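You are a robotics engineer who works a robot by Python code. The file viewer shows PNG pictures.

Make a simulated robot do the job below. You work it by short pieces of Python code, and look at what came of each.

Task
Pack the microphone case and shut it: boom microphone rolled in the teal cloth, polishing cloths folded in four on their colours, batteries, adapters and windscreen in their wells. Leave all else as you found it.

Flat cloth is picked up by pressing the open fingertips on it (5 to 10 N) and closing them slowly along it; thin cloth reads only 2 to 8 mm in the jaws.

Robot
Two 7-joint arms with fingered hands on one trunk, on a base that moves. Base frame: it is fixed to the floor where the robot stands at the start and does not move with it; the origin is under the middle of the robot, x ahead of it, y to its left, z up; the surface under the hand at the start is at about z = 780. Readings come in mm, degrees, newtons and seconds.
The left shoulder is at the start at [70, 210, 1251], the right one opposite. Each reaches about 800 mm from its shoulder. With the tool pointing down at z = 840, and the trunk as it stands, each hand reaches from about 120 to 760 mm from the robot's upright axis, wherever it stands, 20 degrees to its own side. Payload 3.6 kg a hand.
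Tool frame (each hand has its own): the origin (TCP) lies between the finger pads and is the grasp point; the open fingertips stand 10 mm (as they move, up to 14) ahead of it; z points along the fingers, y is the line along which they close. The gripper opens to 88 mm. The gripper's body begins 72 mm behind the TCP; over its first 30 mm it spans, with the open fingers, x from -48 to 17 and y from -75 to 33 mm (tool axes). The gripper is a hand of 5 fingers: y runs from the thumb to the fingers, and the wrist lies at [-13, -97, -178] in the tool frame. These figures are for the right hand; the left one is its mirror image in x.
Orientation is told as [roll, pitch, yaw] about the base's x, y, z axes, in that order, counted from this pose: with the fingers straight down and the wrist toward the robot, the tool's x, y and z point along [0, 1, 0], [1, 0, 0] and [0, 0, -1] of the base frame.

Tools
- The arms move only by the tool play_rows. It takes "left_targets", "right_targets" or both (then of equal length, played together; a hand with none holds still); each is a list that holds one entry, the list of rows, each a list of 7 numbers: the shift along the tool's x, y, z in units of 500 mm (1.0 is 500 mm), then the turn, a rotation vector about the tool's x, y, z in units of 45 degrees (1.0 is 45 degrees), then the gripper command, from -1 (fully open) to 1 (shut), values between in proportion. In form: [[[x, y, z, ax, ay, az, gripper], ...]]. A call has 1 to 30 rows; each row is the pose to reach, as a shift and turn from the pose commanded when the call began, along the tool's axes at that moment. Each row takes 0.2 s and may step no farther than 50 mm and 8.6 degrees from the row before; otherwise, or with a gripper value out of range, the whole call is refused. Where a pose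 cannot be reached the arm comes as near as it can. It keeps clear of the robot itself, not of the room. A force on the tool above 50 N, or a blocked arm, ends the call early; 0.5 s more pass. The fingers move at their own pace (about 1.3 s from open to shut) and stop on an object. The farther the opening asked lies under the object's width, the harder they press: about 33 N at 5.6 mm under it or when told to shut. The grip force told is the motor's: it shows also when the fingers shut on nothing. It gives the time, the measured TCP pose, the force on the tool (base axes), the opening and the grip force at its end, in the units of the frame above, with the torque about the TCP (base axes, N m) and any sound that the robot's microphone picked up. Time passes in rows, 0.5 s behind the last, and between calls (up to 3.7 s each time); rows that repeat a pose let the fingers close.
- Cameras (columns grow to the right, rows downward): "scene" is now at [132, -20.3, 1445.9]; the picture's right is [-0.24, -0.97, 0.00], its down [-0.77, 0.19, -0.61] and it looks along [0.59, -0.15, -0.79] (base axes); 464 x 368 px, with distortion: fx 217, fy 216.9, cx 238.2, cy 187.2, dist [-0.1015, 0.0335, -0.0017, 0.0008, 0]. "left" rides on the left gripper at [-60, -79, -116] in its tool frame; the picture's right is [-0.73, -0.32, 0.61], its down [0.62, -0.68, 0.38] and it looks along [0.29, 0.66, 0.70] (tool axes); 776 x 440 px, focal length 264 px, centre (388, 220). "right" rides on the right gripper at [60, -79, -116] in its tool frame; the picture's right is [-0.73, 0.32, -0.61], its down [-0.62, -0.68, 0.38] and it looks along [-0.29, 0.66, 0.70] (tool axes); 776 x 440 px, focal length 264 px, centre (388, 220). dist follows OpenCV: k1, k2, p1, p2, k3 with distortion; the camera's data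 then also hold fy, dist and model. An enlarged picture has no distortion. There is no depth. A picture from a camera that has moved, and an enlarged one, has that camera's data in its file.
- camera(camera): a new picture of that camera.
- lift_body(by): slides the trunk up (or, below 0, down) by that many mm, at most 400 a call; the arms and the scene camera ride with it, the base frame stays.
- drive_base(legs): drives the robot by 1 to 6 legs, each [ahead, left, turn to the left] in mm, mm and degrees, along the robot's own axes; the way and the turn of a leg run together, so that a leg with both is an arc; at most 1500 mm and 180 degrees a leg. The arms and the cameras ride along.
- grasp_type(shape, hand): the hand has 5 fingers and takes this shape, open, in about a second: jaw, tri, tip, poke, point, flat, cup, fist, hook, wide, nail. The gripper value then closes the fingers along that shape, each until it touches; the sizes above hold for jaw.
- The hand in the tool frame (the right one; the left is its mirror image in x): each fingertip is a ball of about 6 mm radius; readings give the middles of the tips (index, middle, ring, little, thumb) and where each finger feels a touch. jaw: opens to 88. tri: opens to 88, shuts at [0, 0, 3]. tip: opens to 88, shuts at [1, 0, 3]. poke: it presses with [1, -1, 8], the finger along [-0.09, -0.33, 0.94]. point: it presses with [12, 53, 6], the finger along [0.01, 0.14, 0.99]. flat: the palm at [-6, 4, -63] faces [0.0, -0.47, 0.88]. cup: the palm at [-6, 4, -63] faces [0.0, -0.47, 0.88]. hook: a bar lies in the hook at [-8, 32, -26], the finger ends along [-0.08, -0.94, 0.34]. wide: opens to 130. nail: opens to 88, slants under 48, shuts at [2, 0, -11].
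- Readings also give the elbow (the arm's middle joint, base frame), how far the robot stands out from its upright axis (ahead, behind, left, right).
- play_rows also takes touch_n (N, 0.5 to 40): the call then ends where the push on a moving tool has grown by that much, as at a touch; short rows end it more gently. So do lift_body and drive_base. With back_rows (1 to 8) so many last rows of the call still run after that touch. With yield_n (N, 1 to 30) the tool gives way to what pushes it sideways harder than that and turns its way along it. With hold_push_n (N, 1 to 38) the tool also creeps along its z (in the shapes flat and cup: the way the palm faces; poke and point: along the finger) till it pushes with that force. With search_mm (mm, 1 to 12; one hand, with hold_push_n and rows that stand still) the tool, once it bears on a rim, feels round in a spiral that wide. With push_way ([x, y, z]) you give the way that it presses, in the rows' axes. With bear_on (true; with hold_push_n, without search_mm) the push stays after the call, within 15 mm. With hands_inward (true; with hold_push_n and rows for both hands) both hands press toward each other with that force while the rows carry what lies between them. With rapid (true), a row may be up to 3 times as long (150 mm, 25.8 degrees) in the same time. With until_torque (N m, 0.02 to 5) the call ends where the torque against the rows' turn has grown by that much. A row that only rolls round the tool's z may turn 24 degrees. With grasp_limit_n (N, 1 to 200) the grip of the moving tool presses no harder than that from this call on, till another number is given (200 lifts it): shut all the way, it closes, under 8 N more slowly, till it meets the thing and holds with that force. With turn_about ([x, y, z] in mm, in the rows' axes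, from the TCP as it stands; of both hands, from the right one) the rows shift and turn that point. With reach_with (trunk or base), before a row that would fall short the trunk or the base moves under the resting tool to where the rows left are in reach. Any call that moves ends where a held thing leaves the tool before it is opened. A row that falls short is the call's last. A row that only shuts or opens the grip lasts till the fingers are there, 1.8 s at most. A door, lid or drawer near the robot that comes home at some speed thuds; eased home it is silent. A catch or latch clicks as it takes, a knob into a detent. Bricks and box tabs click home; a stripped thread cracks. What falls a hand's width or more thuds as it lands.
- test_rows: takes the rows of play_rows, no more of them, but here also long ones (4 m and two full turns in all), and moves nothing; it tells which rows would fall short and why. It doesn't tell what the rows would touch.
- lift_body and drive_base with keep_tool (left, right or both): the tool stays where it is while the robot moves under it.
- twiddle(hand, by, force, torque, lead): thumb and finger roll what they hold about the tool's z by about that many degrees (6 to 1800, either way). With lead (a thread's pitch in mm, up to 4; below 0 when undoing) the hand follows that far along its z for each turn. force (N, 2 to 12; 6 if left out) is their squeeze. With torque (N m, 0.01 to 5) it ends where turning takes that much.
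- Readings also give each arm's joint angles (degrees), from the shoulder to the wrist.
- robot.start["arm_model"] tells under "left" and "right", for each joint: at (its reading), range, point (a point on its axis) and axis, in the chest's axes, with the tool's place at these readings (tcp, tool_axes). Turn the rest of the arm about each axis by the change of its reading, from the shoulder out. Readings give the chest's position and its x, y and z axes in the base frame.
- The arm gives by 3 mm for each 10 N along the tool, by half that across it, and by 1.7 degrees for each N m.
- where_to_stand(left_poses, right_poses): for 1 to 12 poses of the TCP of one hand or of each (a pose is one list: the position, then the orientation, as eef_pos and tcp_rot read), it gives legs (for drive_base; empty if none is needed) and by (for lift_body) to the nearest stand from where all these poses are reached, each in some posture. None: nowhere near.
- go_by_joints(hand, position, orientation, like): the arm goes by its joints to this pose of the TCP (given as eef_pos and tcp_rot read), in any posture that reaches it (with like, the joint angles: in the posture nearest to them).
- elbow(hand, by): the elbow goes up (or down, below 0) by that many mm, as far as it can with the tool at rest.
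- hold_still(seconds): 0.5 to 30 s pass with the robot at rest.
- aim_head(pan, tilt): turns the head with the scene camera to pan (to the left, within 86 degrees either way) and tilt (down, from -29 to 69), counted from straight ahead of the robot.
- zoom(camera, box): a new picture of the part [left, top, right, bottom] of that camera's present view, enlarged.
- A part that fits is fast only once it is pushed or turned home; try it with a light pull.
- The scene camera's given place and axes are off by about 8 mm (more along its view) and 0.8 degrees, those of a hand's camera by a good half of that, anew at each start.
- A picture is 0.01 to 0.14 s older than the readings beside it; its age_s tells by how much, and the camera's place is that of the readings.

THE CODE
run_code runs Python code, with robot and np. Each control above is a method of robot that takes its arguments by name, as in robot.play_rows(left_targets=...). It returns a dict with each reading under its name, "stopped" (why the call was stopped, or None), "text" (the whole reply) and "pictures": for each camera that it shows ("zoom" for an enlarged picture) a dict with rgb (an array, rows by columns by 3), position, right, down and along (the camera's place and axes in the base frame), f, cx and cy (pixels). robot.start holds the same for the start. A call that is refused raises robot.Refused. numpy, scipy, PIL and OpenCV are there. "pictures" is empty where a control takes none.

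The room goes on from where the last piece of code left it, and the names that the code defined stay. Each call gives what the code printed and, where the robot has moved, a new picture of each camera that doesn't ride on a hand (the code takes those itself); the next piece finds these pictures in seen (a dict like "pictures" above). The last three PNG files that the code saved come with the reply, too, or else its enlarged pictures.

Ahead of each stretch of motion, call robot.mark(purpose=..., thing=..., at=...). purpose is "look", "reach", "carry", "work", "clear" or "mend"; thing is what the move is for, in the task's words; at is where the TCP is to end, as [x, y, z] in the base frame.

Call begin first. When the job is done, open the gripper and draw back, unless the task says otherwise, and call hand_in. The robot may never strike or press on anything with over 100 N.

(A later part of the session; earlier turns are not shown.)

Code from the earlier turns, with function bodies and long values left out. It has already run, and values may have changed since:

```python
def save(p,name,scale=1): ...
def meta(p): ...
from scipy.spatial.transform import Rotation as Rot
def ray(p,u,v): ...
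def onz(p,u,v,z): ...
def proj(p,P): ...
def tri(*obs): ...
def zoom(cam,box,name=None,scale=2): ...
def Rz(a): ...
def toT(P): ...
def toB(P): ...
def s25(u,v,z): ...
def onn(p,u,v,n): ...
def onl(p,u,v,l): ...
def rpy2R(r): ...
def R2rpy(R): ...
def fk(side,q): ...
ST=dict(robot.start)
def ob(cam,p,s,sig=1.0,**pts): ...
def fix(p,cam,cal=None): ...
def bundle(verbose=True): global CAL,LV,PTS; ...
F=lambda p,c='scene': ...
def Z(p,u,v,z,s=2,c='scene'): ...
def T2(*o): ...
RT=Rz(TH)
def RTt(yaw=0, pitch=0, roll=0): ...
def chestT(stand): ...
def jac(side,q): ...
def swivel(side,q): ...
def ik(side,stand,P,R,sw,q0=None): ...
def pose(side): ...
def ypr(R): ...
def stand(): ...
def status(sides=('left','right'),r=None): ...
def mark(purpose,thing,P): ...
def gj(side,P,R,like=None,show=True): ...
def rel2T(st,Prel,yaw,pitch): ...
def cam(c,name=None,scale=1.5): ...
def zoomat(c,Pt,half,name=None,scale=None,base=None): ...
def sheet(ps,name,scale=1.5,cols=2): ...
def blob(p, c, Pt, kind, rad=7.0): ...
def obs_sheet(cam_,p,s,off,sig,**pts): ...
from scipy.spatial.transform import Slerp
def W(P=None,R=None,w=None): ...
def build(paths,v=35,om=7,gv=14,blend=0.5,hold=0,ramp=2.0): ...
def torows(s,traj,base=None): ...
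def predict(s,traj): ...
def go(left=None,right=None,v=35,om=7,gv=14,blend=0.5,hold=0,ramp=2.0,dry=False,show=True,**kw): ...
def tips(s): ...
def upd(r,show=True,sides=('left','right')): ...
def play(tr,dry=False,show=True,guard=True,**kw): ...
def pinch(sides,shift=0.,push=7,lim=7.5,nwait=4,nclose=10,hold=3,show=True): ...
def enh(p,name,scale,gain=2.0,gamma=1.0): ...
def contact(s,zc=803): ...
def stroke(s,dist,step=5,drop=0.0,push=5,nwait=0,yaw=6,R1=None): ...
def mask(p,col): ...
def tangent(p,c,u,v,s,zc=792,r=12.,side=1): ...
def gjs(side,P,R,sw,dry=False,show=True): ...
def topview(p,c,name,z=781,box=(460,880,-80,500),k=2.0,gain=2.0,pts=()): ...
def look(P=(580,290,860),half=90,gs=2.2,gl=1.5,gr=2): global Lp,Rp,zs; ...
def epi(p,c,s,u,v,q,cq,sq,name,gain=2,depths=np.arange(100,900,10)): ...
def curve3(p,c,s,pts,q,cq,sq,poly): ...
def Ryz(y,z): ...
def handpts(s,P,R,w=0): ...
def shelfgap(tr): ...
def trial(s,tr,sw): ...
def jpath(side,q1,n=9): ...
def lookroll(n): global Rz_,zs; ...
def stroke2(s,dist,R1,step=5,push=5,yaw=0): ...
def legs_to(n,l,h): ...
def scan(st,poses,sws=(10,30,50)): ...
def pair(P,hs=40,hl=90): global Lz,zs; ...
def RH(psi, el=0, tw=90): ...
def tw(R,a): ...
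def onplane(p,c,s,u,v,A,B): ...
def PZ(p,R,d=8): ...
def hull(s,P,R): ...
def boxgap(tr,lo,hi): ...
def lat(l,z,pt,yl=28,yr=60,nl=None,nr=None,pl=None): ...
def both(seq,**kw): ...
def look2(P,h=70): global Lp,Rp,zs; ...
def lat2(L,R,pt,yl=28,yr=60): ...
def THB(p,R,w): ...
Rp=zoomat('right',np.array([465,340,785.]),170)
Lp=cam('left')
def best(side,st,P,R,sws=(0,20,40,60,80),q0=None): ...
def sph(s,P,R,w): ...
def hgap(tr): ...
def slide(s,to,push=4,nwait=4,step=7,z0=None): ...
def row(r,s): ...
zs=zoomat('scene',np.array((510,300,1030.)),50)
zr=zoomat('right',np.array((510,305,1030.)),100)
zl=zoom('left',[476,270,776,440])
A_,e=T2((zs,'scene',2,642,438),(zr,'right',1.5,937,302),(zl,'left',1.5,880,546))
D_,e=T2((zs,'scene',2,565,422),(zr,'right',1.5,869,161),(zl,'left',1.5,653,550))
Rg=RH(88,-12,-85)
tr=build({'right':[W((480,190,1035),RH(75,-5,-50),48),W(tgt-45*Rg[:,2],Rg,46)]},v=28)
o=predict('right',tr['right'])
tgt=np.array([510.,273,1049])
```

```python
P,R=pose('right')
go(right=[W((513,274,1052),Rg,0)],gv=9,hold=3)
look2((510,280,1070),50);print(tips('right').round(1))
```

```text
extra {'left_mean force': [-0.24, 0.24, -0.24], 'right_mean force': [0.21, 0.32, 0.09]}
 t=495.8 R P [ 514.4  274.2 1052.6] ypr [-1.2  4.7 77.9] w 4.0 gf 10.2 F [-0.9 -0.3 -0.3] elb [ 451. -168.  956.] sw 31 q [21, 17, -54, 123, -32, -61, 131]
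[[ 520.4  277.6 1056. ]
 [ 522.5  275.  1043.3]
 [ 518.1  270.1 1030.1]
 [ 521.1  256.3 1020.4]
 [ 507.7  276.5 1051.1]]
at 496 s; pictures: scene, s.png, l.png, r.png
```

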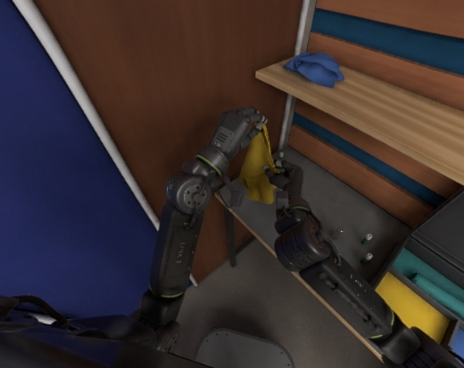

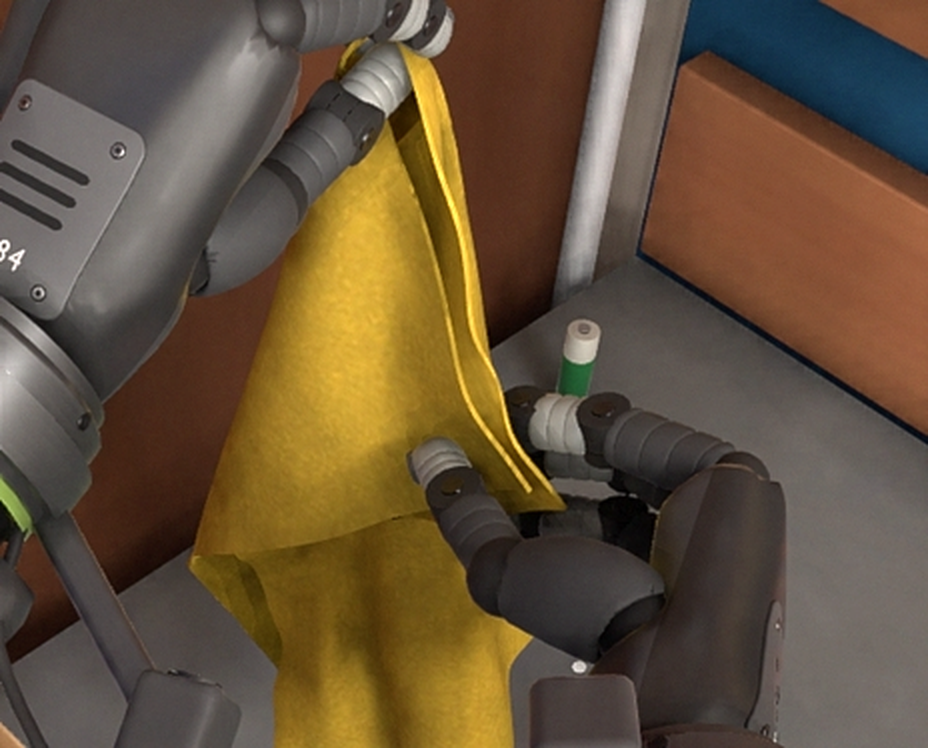

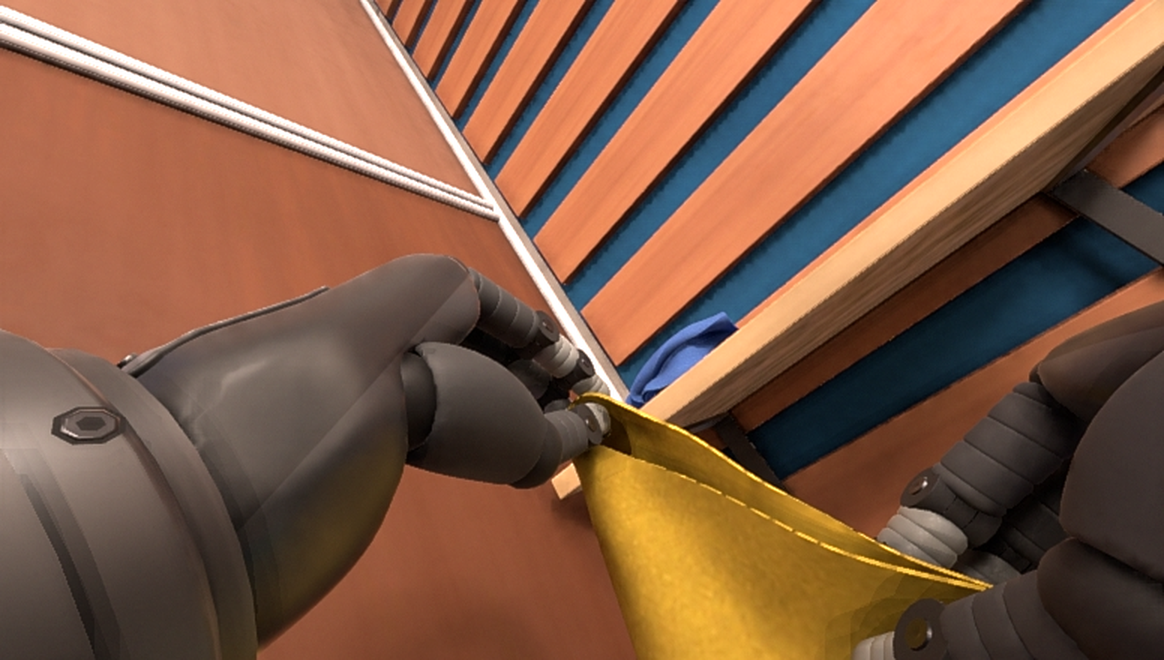

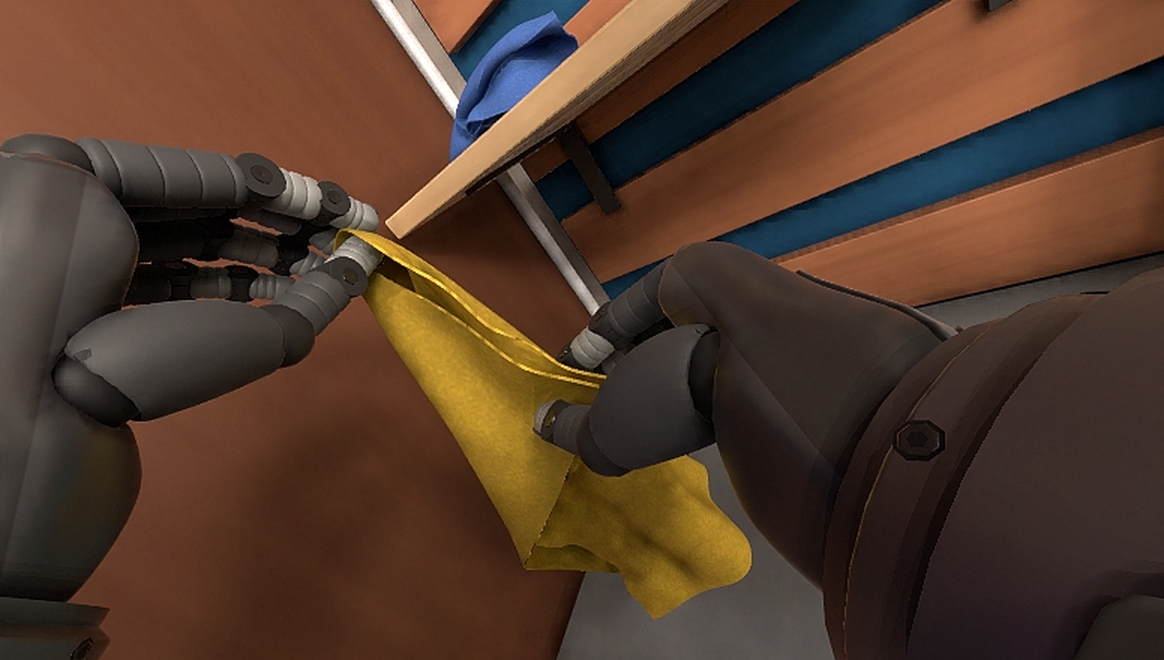

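```python
def hold2(X,h,pt,sep=98,dz=8,toe=24,rl=10,ptL=None,dn=0):
    X=np.array(X,float);lf=np.array([-np.sin(np.radians(h)),np.cos(np.radians(h)),0]);fw=np.array([lf[1],-lf[0],0])
    return PZ(X+lf*sep/2+[0,0,dz/2]+fw*dn/2,RTt(h-toe,pt if ptL is None else ptL,0),4),PZ(X-lf*sep/2-[0,0,dz/2]-fw*dn/2,RTt(h+toe,pt,rl),4)
for ch in (1228,1320):
  st=(140,-163,0,ch)
  for X,pt in (((640,-163,1070),50),((640,-163,1070),40),((525,-163,900),30),((640,-163,815),15),((540,-163,815),20)):
    l,r=hold2(X,0,pt)
    bl=best('left',st,l[0],l[1],sws=(0,25,50),q0=[10,20,-50,110,-60,-50,80]);br=best('right',st,r[0],r[1],sws=(0,25,50),q0=[10,20,-50,110,-60,-50,80])
    print(ch,X,pt,'gap',hgap({'left':[(l[0],l[1],0)],'right':[(r[0],r[1],0)]}),'L',round(bl[0]),bl[1].round(),'R',round(br[0]),br[1].round())
```

```text
1228 (640, -163, 1070) 50 gap (71, 0, (0, 0)) L 9 [ 26.  39. -46. 135. -12. -51.  54.] R 12 [  2.  -0.  -9. 132.  31. -51. -15.]
1228 (640, -163, 1070) 40 gap (70, 0, (0, 0)) L 9 [ 32.  37. -45. 135.   4. -62.  46.] R 11 [  9.  -1.  -9. 133.  25. -67.  -8.]
1228 (525, -163, 900) 30 gap (65, 0, (5, 5)) L 8 [ 12.  44. -64. 136. -26. -57.  63.] R 11 [-24.   7. -15. 133.  23. -44. -14.]
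1228 (640, -163, 815) 15 gap (50, 0, (15, 15)) L 32 [ 24.  31. -56. 105.   4. -49.  43.] R 42 [ 21.  32. -51. 101.  18. -39.  35.]
1228 (540, -163, 815) 20 gap (57, 0, (15, 15)) L 23 [ 13.  39. -64. 121. -18. -52.  60.] R 26 [-19.   5. -15. 118.  22. -44. -14.]
1320 (640, -163, 1070) 50 gap (71, 0, (0, 0)) L 20 [ 17.  39. -50. 124. -33. -38.  68.] R 23 [ -7.   1.  -8. 121.  44. -35. -33.]
1320 (640, -163, 1070) 40 gap (70, 0, (0, 0)) L 17 [ 21.  38. -50. 127. -12. -48.  53.] R 20 [ -2.   0.  -9. 124.  30. -49. -18.]
1320 (525, -163, 900) 30 gap (65, 0, (5, 5)) L 25 [  8.  41. -68. 119. -42. -46.  77.] R 28 [-25.   7. -14. 116.  35. -27. -29.]
1320 (640, -163, 815) 15 gap (50, 0, (15, 15)) L 47 [ 21.  26. -60.  87.  -6. -34.  50.] R 49 [ 19.  26. -55.  82.  13. -24.  36.]
1320 (540, -163, 815) 20 gap (57, 0, (15, 15)) L 42 [ -7.  24. -42. 102. -22. -30.  42.] R 46 [  6.  34. -58.  98. -24. -24.  67.]
at 496 s; pictures: none, as the robot has not moved
```

```python
mark('carry','yellow cloth',(516,222,1115))
upd(robot.lift_body(by=92,keep_tool='both'))
l,r=hold2((520,226,1115),35,55,sep=96,ptL=68)
PL,RL=pose('left');PR,RR=pose('right')
# swing the right pinch round the left one so that the edge never goes taut
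def arc2(l,r,n=6):
    PL,RL=pose('left');PR,RR=pose('right');a0=PL+4*RL[:,2];b0=PR+4*RR[:,2];a1=l[0]+4*l[1][:,2];b1=r[0]+4*r[1][:,2]
    d0,d1=b0-a0,b1-a1;sL=Slerp([0,1],Rot.from_matrix([RL,l[1]]));sR=Slerp([0,1],Rot.from_matrix([RR,r[1]]));out=[]
    for t in np.linspace(0,1,n+1)[1:]:
        d=d0*(1-t)+d1*t;d*=((1-t)*np.linalg.norm(d0)+t*np.linalg.norm(d1))/np.linalg.norm(d);a=a0*(1-t)+a1*t
        out.append((PZ(a,sL(t).as_matrix(),4),PZ(a+d,sR(t).as_matrix(),4)))
    return out
seq=arc2(l,r)
tr=build({'left':[s[0] for s in seq],'right':[s[1] for s in seq]},v=22)
print(hgap(tr),len(tr['left']))
for s in tr:
    o=predict(s,tr[s]);print(s,'err',o[:,4].max().round(1),'elb l',o[:,1].max().round(),o[-1].round())
```

```text
t=498.3 L P [ 520.5  318.6 1139.6] ypr [ 9.2 72.1  0.8] w 0.6 gf 10.1 F [-0.2 -0.6 -0.1] elb [  50.  229. 1018.] sw 16 q [-1, 14, -16, 118, -125, 4, 139]
 t=498.3 R P [ 512.6  275.8 1052.6] ypr [-1.2  4.7 77.8] w 4.0 gf 9.6 F [ 0.  -0.1 -0.3] elb [ 423. -191. 1037.] sw 28 q [14, 18, -56, 110, -47, -48, 145]
(25, 0, (15, 15)) 13
left err 0.0 elb l 227.0 [  21.  150. 1015.    0.    0.  -14.    4.  -16.  127. -133.   10.  136.]
right err 0.0 elb l -192.0 [ 539. -294. 1149.   71.    0.   33.   52.  -69.  130.  -44.  -39.   98.]
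at 499 s; pictures: scene
```

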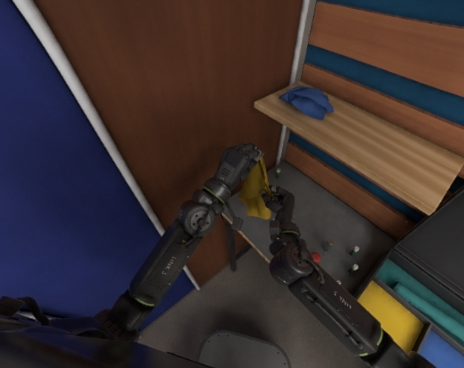

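```python
play(tr)
look2((520,226,1000),100)
```

```text
t=502.0 L P [ 490.4  264.3 1120.8] ypr [11.2 67.9 -0.1] w 0.6 gf 10.3 F [ 1.2 -1.5 -0.6] elb [  20.  151. 1017.] sw 1 q [-14, 5, -16, 126, -136, 9, 139]
 t=502.0 R P [ 546.7  181.9 1113.6] ypr [59.  54.9 10.1] w 3.8 gf 10.1 F [-1.   2.7 -0.1] elb [ 536. -296. 1146.] sw 70 q [32, 52, -68, 130, -44, -38, 97]
at 503 s; pictures: scene, s.png, l.png, r.png
```

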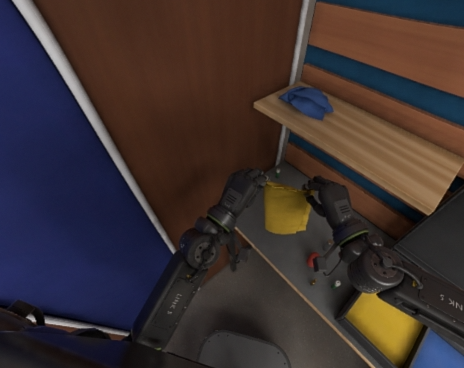

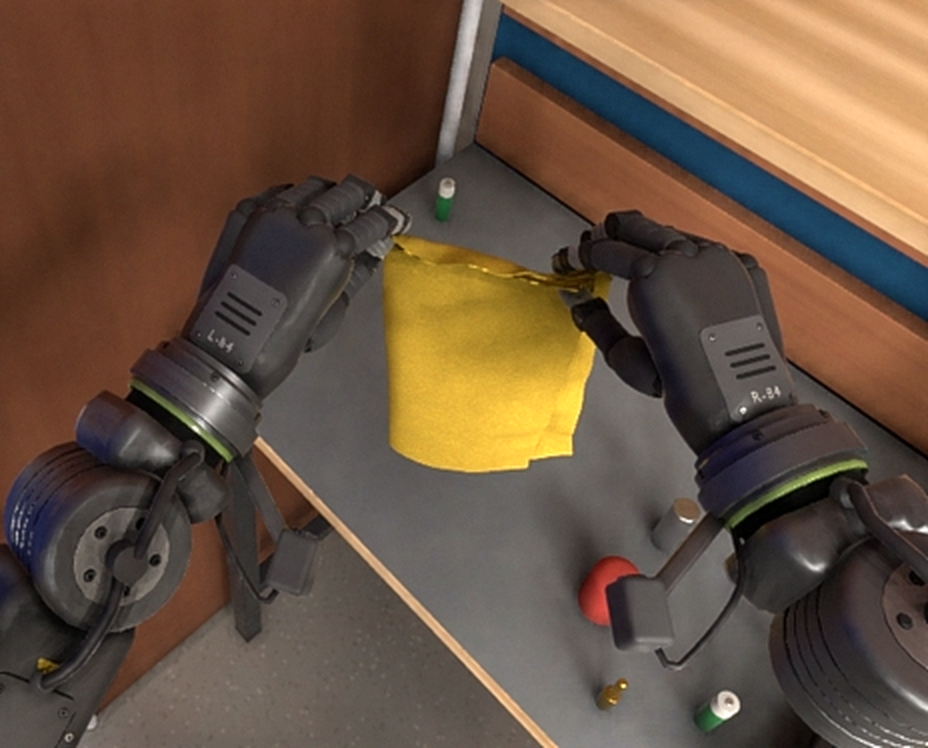

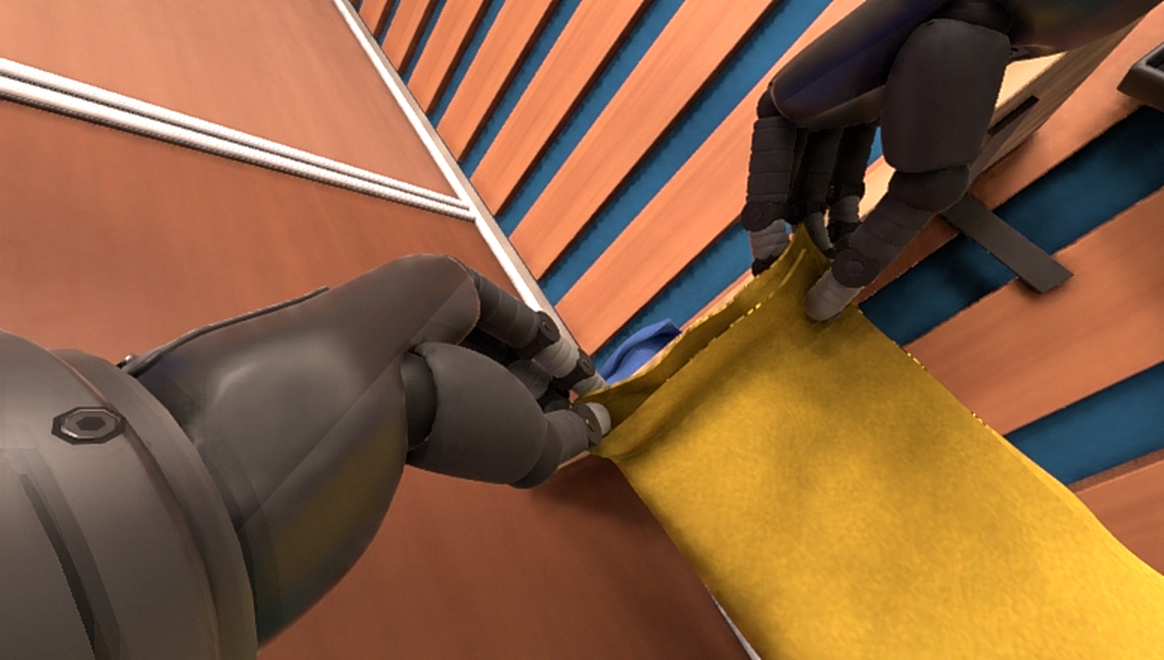

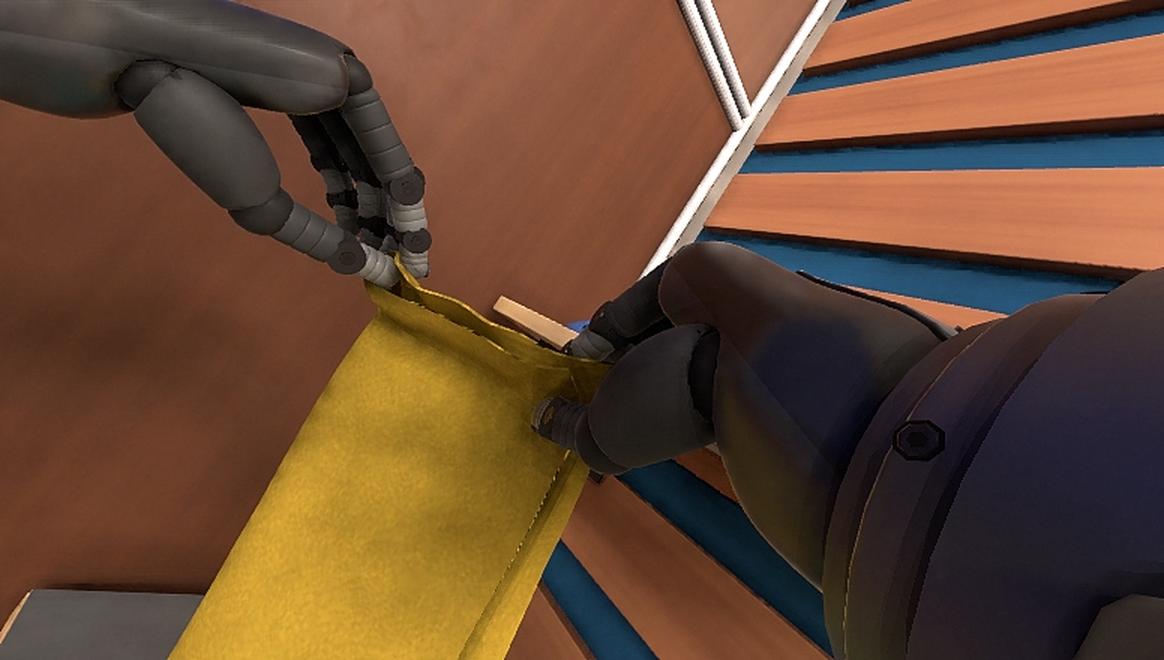

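```python
zs=zoomat('scene',np.array((520,226,980.)),45);enh(zs,'s.png',2.5,1.7)
print(proj(fix(Rp,'right'),toB([520,226,870.])),proj(fix(Lp,'left'),toB([520,226,870.])))
```

```text
[ 50.9 612.2] [1075.8  989.2]
at 503 s; pictures: s.png
```

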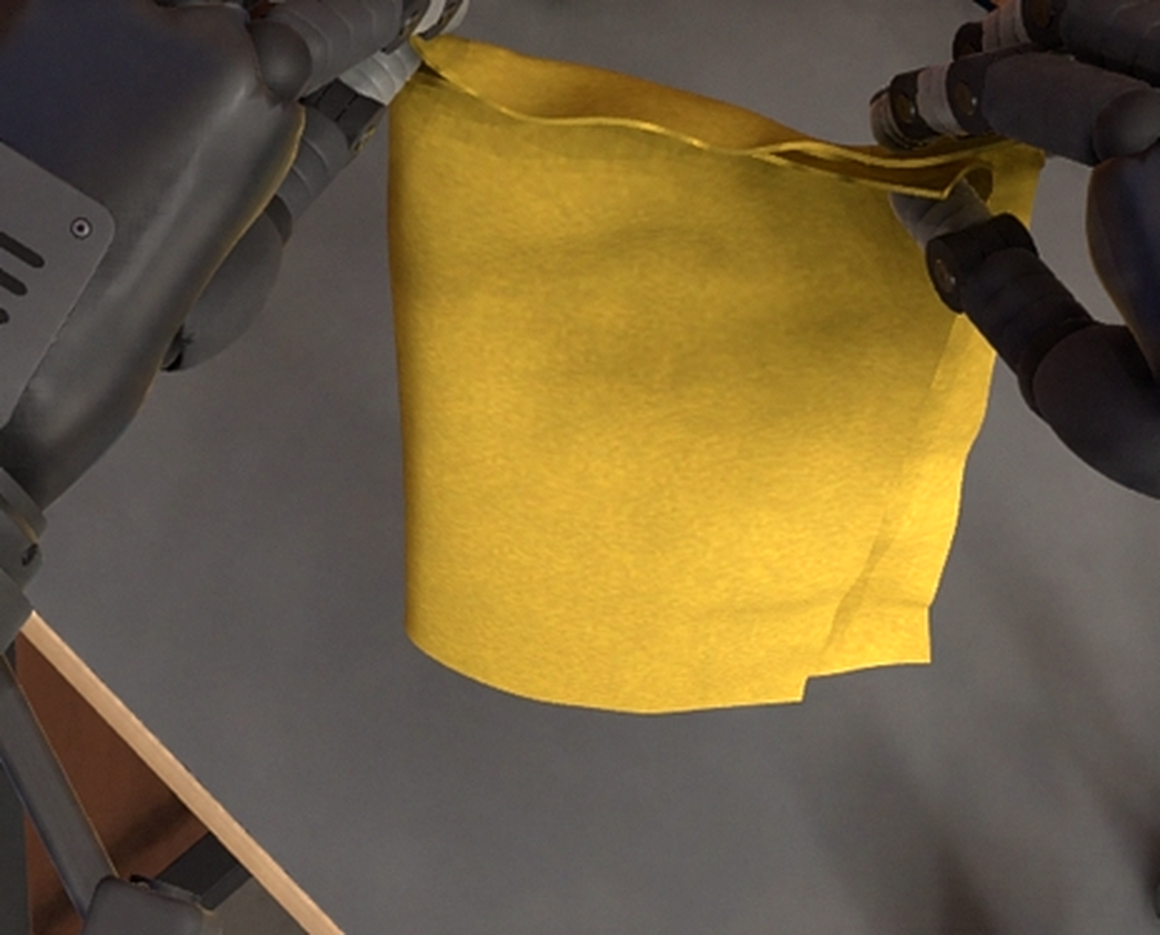

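```python
def loc(P,X=(520,226),h=35):
    d=Rz(np.radians(-h))@(np.array(P)-[X[0],X[1],0]);return d.round()
for z in (868,880):
    print(z,[loc(Z(zs,u,v,z,2.5)) for u,v in((408,632),(500,690),(650,713),(803,700),(930,661))])
print(loc(tips('left')[4]),loc(tips('right')[4]))
print([loc(Z(zs,u,v,1125,2.5)) for u,v in((415,40),(1044,155),(945,195))])
```

```text
868 [array([ 11.,  28., 868.]), array([  0.,   3., 868.]), array([  3., -35., 868.]), array([ 16., -72., 868.]), array([  35., -102.,  868.])]
880 [array([  4.,  28., 880.]), array([ -6.,   3., 880.]), array([ -3., -34., 880.]), array([  9., -70., 880.]), array([ 28., -99., 880.])]
[  -3.   45. 1118.] [  -6.  -51. 1108.]
[array([ -12.,   45., 1125.]), array([ -12.,  -65., 1125.]), array([ -25.,  -49., 1125.])]
at 503 s; pictures: none, as the robot has not moved
```

```python
l,r=hold2((520,226,1113),35,55,sep=92,dz=14,ptL=68)
go(right=[W(r[0]+np.array([-1,2,-1.]),r[1])],v=8,show=False)
mark('carry','yellow cloth',(615,-163,1113))
lg=legs_to(140,-163,0);print(lg)
upd(robot.drive_base(legs=[lg]))
print(stand())
look2((590,-163,900),110)
```

```text
[-26.403533557322977, -114.52254851987284, -35.0]
 t=507.9 L P [ 614.5 -113.7 1121. ] ypr [-24.1  67.9   0.2] w 0.6 gf 10.0 F [-0.5  0.6 -0.4] elb [ 165.   62. 1015.] sw 1 q [-14, 5, -16, 127, -136, 9, 139]
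 t=507.9 R P [ 615.9 -207.3 1107.4] ypr [23.9 54.9 10.2] w 3.8 gf 9.7 F [ 0.2  0.2 -0.6] elb [ 336. -594. 1142.] sw 69 q [33, 50, -69, 129, -45, -39, 97]
(np.float64(139.30342147931466), np.float64(-164.83933621607562), -0.10000000000000142, 1320.8)
at 510 s; pictures: scene, s.png, l.png, r.png
```

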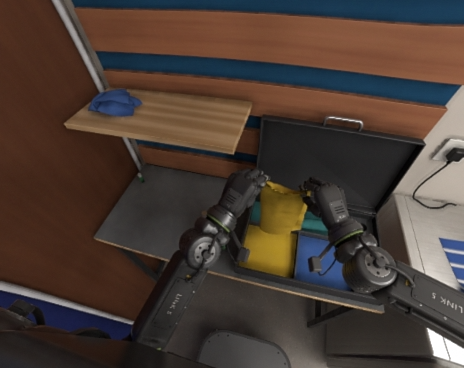

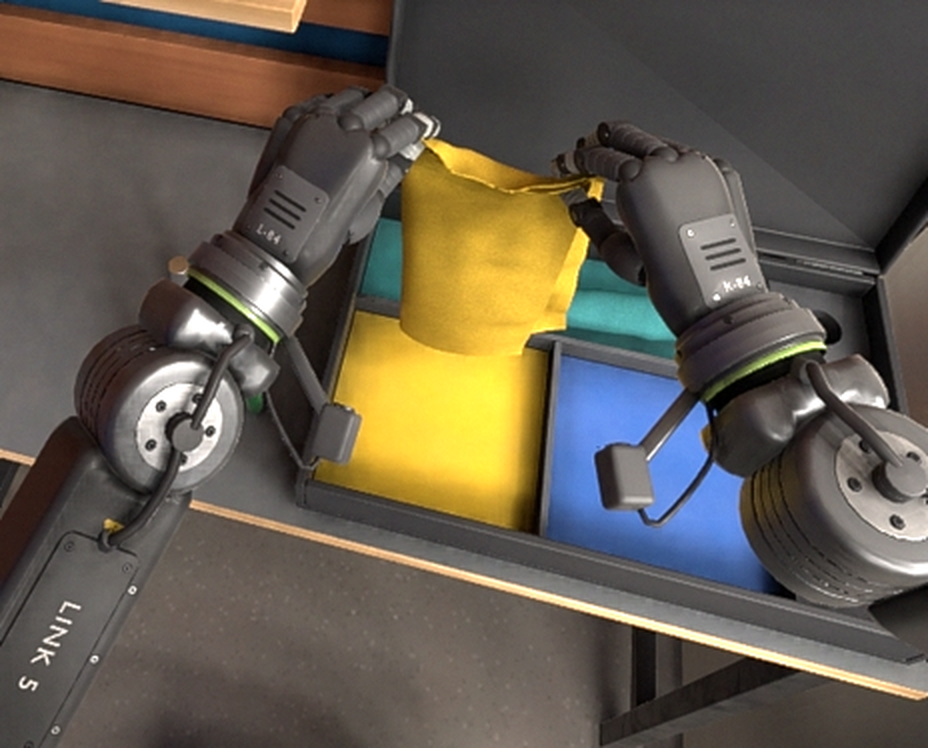

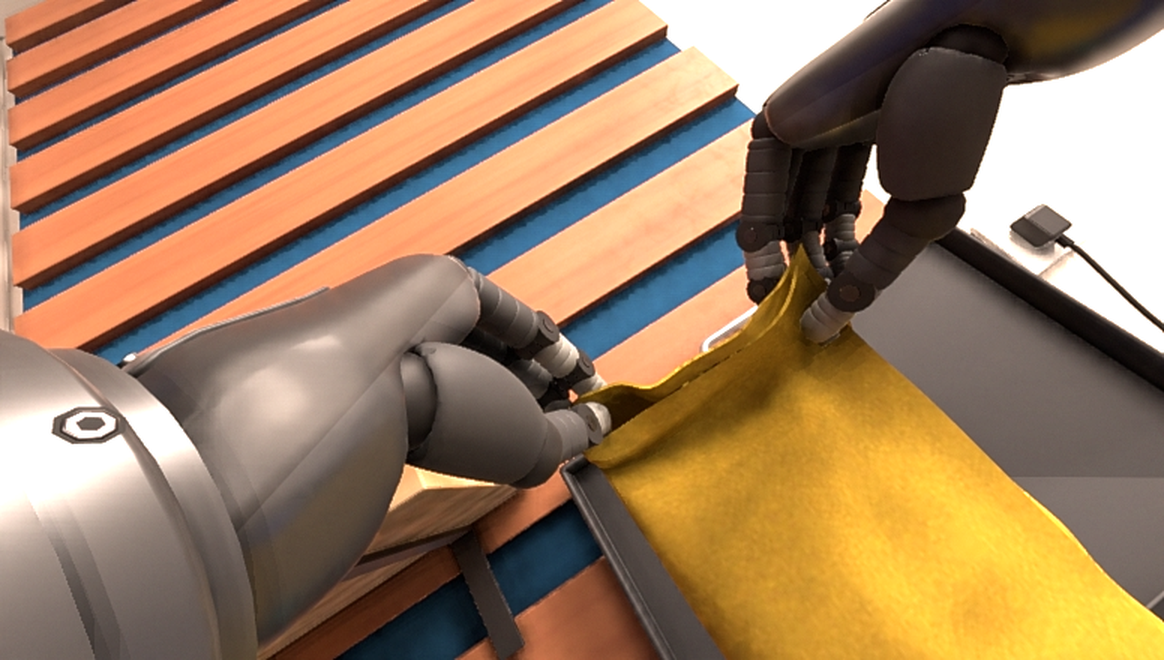

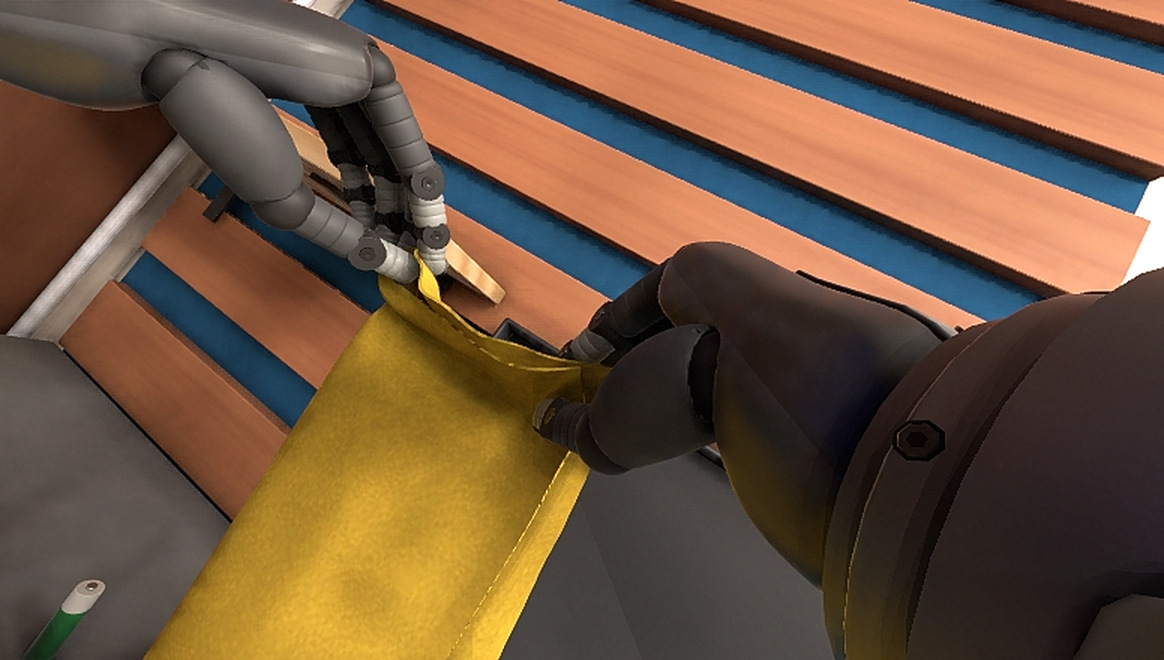

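```python
zs=zoomat('scene',np.array((595,-163,850.)),48);enh(zs,'s.png',2.5,1.4)
topview(zs,'scene','t.png',z=790,box=(460,760,-310,-20),k=3,gain=1.4)
```

```text
at 510 s; pictures: s.png, t.png
```

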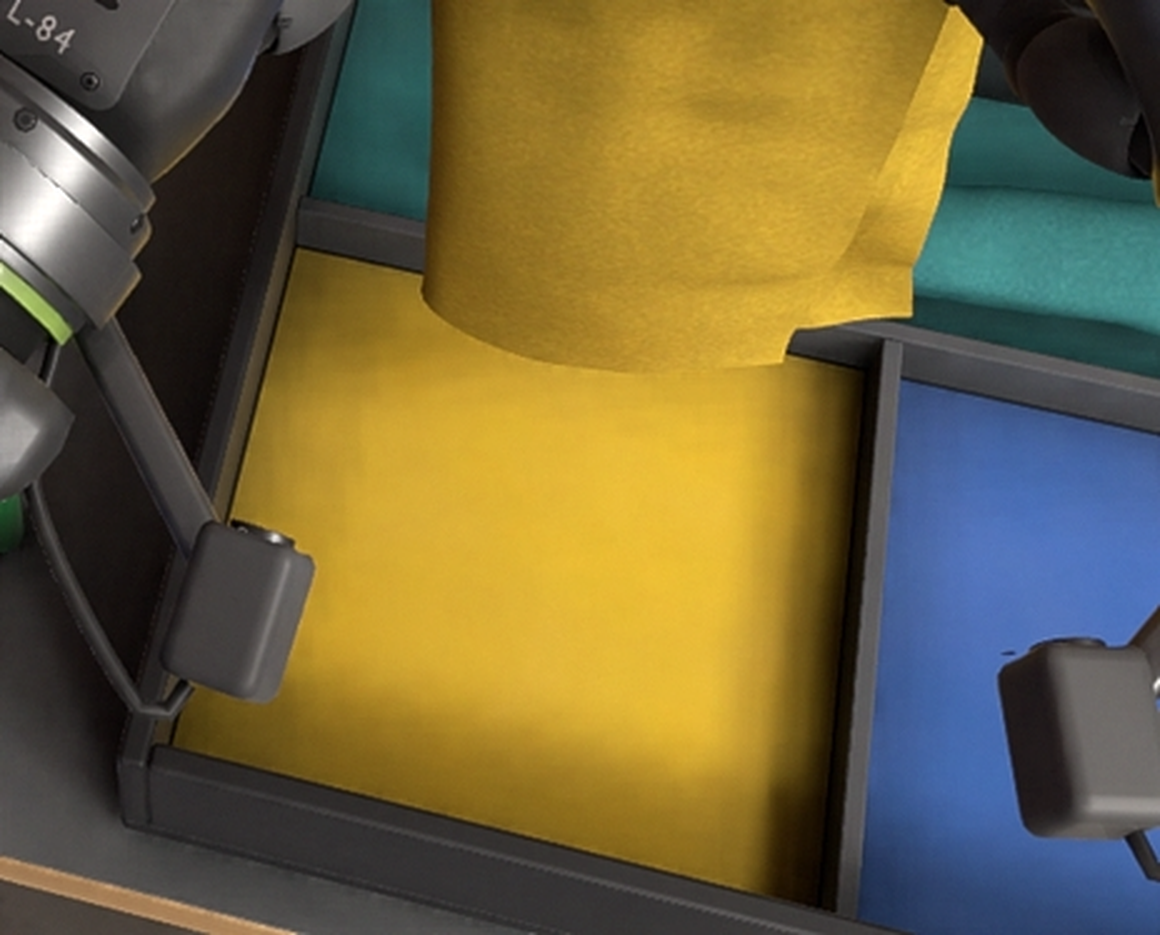

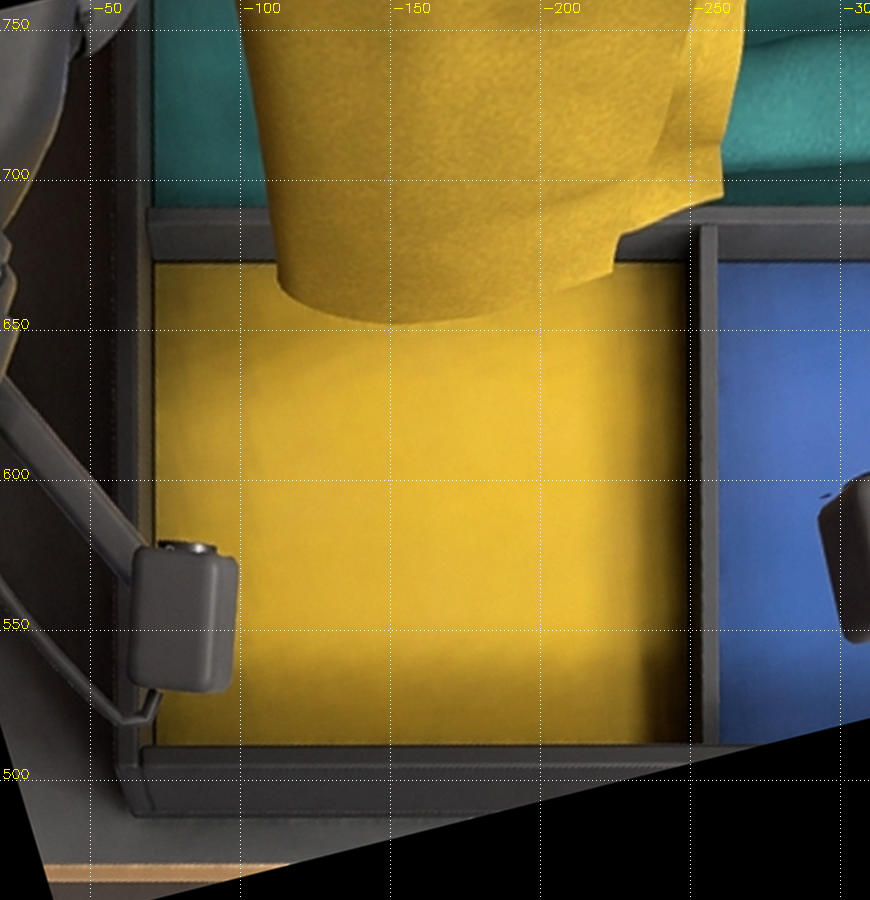

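```python
PL,RL=pose('left');q=np.array(ST['left_joint angles'],float)
for sw in np.arange(10,70,10):
    q,e,E,s_=ik('left',stand(),PL,RL,sw,q);print(sw,q.round(),E.round())
def seqtr(seq,**kw): return build({'left':[s[0] for s in seq],'right':[s[1] for s in seq]},**kw)
H=lambda n,l,z,pt,ptL=None: hold2((n,l,z),0,pt,sep=92,dz=14,ptL=ptL)
tr=seqtr([H(640,-140,1040,48,52),H(560,-140,960,40),H(528,-140,900,32),H(632,-148,822,15)])
for sw in (20,30,40,50): trial('left',tr['left'],sw)
print(predict('right',tr['right'])[::4].round())
```

```text
10 [ -12.    9.  -19.  126. -164.    7.  169.] [ 175.   85. 1017.]
20 [ -12.    9.  -19.  126. -164.    7.  170.] [ 175.   86. 1017.]
30 [ -12.   10.  -19.  126. -164.    7.  170.] [ 176.   87. 1017.]
40 [ -12.   10.  -19.  126. -164.    7.  170.] [ 176.   88. 1018.]
50 [ -11.   10.  -19.  126. -164.    7.  170.] [ 176.   89. 1018.]
60 [ -11.   10.  -19.  126. -164.    7.  170.] [ 177.   90. 1018.]
left sw 20 dz 1 q0 [ -12.   10.  -19.  127. -164.    7.  170.] | elb l -43.0 100.0 end [ 216.  -43. 1026.] err 0.1 q [  -4.  -17.    4.   92. -164.   43.  137.] q5max 164.0 q6max 43.0
left sw 30 dz 1 q0 [ -12.   10.  -19.  127. -164.    7.  170.] | elb l -40.0 101.0 end [ 216.  -40. 1025.] err 0.1 q [  -4.  -17.    3.   92. -164.   43.  137.] q5max 164.0 q6max 43.0
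left sw 40 dz 2 q0 [ -12.   10.  -19.  127. -164.    7.  170.] | elb l -38.0 101.0 end [ 216.  -38. 1024.] err 0.1 q [  -4.  -16.    3.   92. -164.   43.  138.] q5max 164.0 q6max 43.0
left sw 50 dz 2 q0 [ -12.   10.  -19.  127. -164.    7.  170.] | elb l -37.0 101.0 end [ 216.  -37. 1024.] err 0.1 q [  -4.  -16.    3.   92. -164.   43.  138.] q5max 164.0 q6max 43.0
[[ 336. -590. 1141.   69.    0.   33.   49.  -69.  127.  -45.  -39.   97.]
 [ 329. -567. 1112.   66.    0.   28.   44.  -74.  118.  -46.  -38.   97.]
 [ 301. -557. 1091.   62.    0.   21.   42.  -80.  113.  -47.  -40.   97.]
 [ 381. -512. 1106.   76.    0.   38.   32.  -88.   88.  -14.  -29.   87.]]
at 510 s; pictures: none, as the robot has not moved
```

```python
def sim(side,q0,steps):
    keep={k:ST[k] for k in (side+'_joint angles',side+'_eef_pos',side+'_tcp_rot')}
    q=np.array(q0,float);c,Rc_=chestT(stand());out=[]
    try:
        for stp in steps:
            p,Rm,pts=fk(side,q);ST[side+'_joint angles']=q;ST[side+'_eef_pos']=toB(c+Rc_@p);ST[side+'_tcp_rot']=R2rpy(RT@Rc_@Rm)
            if isinstance(stp,(int,float)):
                z0=(c+Rc_@pts[3])[2]
                for x in np.linspace(swivel(side,q),stp,8)[1:]: q,e,E,s_=ik(side,stand(),c+Rc_@p,Rc_@Rm,x,q)
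                print('  elbow dz',round(E[2]-z0),E.round(),q.round())
            else:
                o=predict(side,build({side:stp})[side]);q=o[-1,5:];print('  err',o[:,4].max().round(1),'elb',o[-1,:3].round(),'lmax',o[:,1].max().round(),'sw',o[-1,3].round(),q.round(),'q5',o[:,9].min().round(),o[:,9].max().round())
    finally: ST.update(keep)
    return q
for pl in (68,74):
  for sw in (None,30,45):
    print(pl,sw)
    sim('left',ST['left_joint angles'],[[H(640,-140,1040,52,pl)[0]]]+([sw] if sw else [])+[[H(560,-140,960,45,55)[0],H(528,-140,900,32,40)[0]],[H(632,-148,822,15,20)[0]]])
```

```text
68 None
  err 0.0 elb [ 204.  146. 1030.] lmax 146.0 sw 25.0 [  -6.   22.  -27.  110. -129.  -13.  144.] q5 -135.0 -129.0
  err 0.0 elb [  83.   75. 1041.] lmax 147.0 sw -3.0 [ -30.    7.  -14.  115. -135.   11.  133.] q5 -135.0 -129.0
  err 0.0 elb [ 209.  -18. 1019.] lmax 66.0 sw -19.0 [  -6.  -12.   -1.   90. -157.   36.  138.] q5 -157.0 -136.0
68 30
  err 0.0 elb [ 204.  146. 1030.] lmax 146.0 sw 25.0 [  -6.   22.  -27.  110. -129.  -13.  144.] q5 -135.0 -129.0
  elbow dz 6 [ 213.  161. 1035.] [  -4.   25.  -30.  110. -118.  -16.  136.]
  err 0.0 elb [  77.   52. 1042.] lmax 162.0 sw -9.0 [ -31.    2.  -11.  115. -124.   15.  118.] q5 -124.0 -117.0
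  err 0.0 elb [ 211.  -43. 1026.] lmax 40.0 sw -26.0 [  -5.  -17.    5.   90. -156.   38.  129.] q5 -156.0 -126.0
68 45
  err 0.0 elb [ 204.  146. 1030.] lmax 146.0 sw 25.0 [  -6.   22.  -27.  110. -129.  -13.  144.] q5 -135.0 -129.0
  elbow dz 29 [ 249.  203. 1059.] [   4.   34.  -43.  110. -100.  -28.  125.]
  err 0.0 elb [ 174.  209. 1062.] lmax 210.0 sw 37.0 [-12.  36. -44. 115. -65. -26.  86.] q5 -100.0 -65.0
  err 0.0 elb [ 318.  181. 1067.] lmax 208.0 sw 56.0 [ 20.  31. -63.  90. -17. -32.  63.] q5 -62.0 -17.0
74 None
  err 0.0 elb [ 222.  166. 1037.] lmax 166.0 sw 33.0 [  -2.   26.  -34.  106. -131.  -25.  149.] q5 -134.0 -129.0
  err 0.0 elb [  82.   70. 1042.] lmax 166.0 sw -4.0 [ -30.    6.  -14.  115. -132.   12.  129.] q5 -132.0 -127.0
  err 0.0 elb [ 210.  -25. 1021.] lmax 60.0 sw -21.0 [  -6.  -13.    1.   90. -157.   36.  135.] q5 -157.0 -133.0
74 30
  err 0.0 elb [ 222.  166. 1037.] lmax 166.0 sw 33.0 [  -2.   26.  -34.  106. -131.  -25.  149.] q5 -134.0 -129.0
  elbow dz -4 [ 216.  157. 1034.] [  -4.   24.  -31.  106. -137.  -24.  153.]
  err 0.0 elb [  84.   80. 1041.] lmax 157.0 sw -2.0 [ -29.    8.  -15.  115. -139.   10.  137.] q5 -139.0 -135.0
  err 0.0 elb [ 210.   -9. 1018.] lmax 72.0 sw -16.0 [  -6.  -10.   -3.   90. -158.   35.  141.] q5 -158.0 -140.0
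74 45
  err 0.0 elb [ 222.  166. 1037.] lmax 166.0 sw 33.0 [  -2.   26.  -34.  106. -131.  -25.  149.] q5 -134.0 -129.0
  elbow dz 18 [ 251.  197. 1056.] [   4.   33.  -44.  106. -115.  -34.  138.]
  err 0.0 elb [ 150.  188. 1054.] lmax 199.0 sw 30.0 [-17.  31. -37. 115. -63. -20.  79.] q5 -114.0 -63.0
  err 0.0 elb [ 312.  177. 1062.] lmax 196.0 sw 53.0 [ 18.  30. -60.  90. -16. -31.  59.] q5 -59.0 -16.0
at 510 s; pictures: none, as the robot has not moved
```

```python
mark('work','yellow cloth',(640,-140,1045))
play(seqtr([H(640,-140,1045,52,68)],v=20))
upd(robot.elbow(hand='left',by=35),sides=('left',))
zs=zoomat('scene',np.array((600,-163,860.)),60);enh(zs,'s.png',2.5,1.4)
```

```text
t=511.2 L P [ 636.2  -92.  1052.5] ypr [-23.9  67.8  -0.2] w 0.6 gf 9.9 F [-0.1  0.4 -0.6] elb [ 201.  146. 1030.] sw 25 q [-7, 22, -26, 112, -128, -12, 142]
 t=511.2 R P [ 637.9 -187.2 1041. ] ypr [24.3 52.1  9.8] w 3.8 gf 10.1 F [ 0.2 -0.2  0.3] elb [ 341. -565. 1112.] sw 65 q [30, 42, -70, 115, -53, -35, 102]
 t=512.6 L P [ 636.4  -91.6 1052.2] ypr [-23.7  67.9  -0.2] w 0.6 gf 9.9 F [-0.3  0.1  0.6] elb [ 249.  207. 1060.] sw 46 q [3, 35, -43, 112, -98, -28, 122]
at 514 s; pictures: scene, s.png
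```

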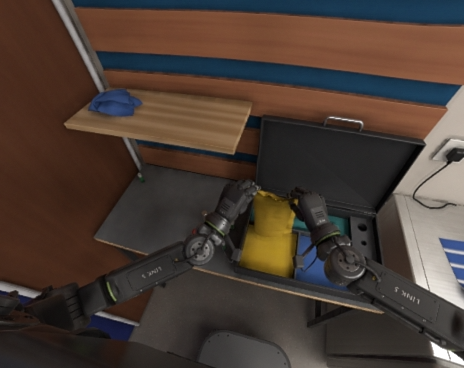

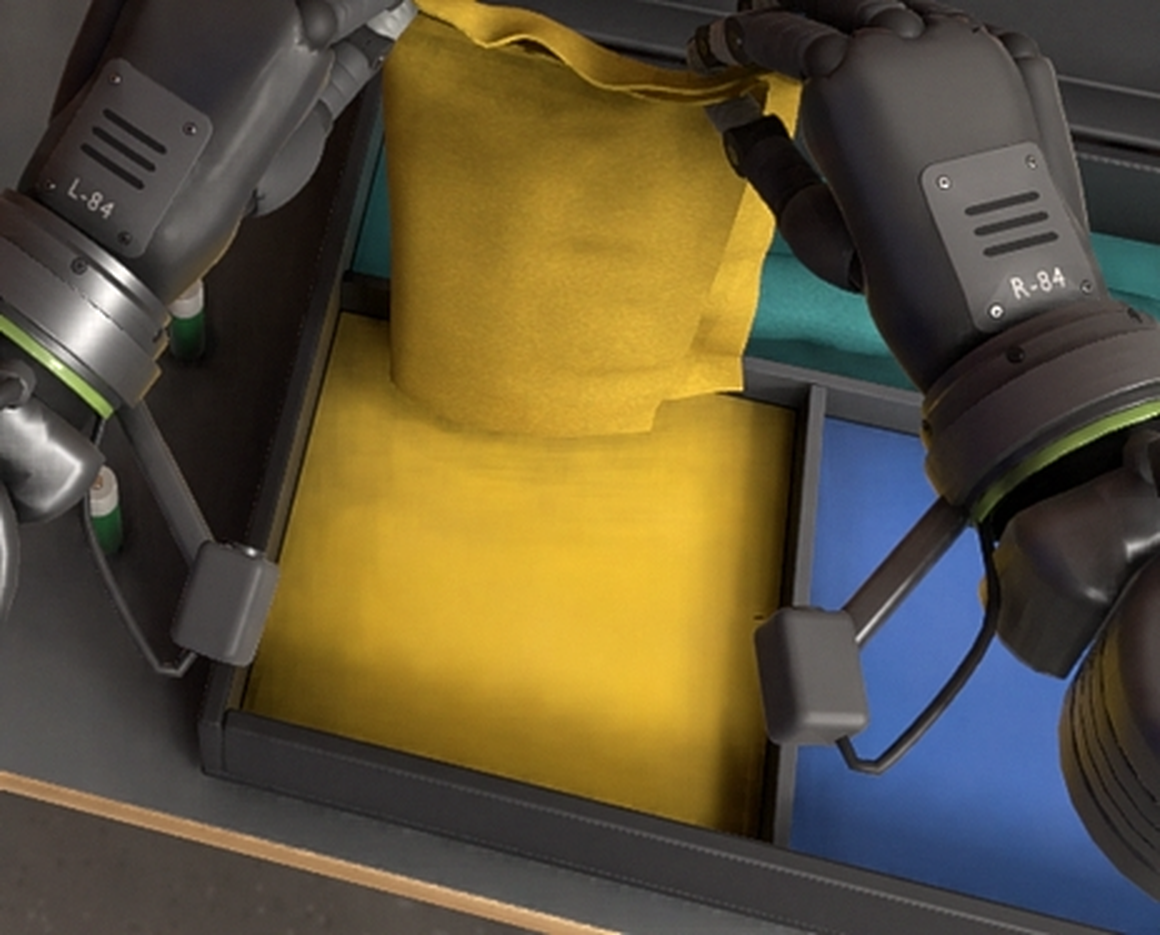

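```python
print([Z(zs,u,v,803,2.5).round() for u,v in((392,380),(540,435),(652,432),(742,390))])
mark('work','yellow cloth',(556,-141,955))
play(seqtr([H(640,-140,1028,51,66),H(622,-140,1012,50,63),H(590,-141,985,47,58),H(558,-141,955,43,52)],v=12))
zs=zoomat('scene',np.array((600,-163,840.)),60);enh(zs,'s.png',2.5,1.4)
Lp=cam('left');enh(Lp,'l.png',1.5,1.1);Rp=cam('right');enh(Rp,'r.png',1.5,1.2)
```

```text
[array([641., -98., 803.]), array([ 632., -156.,  803.]), array([ 644., -196.,  803.]), array([ 669., -226.,  803.])]
 t=517.8 L P [555.  -92.9 964.5] ypr [-23.7  51.9  -0.5] w 0.7 gf 9.7 F [-0.6 -0.4 -0.4] elb [ 188.  213. 1066.] sw 41 q [-10, 37, -44, 116, -84, -27, 105]
 t=517.8 R P [ 555.8 -188.9  951. ] ypr [23.7 43.1 10.2] w 3.8 gf 9.6 F [-0.2  1.4 -0.2] elb [ 293. -563. 1090.] sw 61 q [18, 43, -74, 115, -60, -38, 104]
at 518 s; pictures: scene, s.png, l.png, r.png
```

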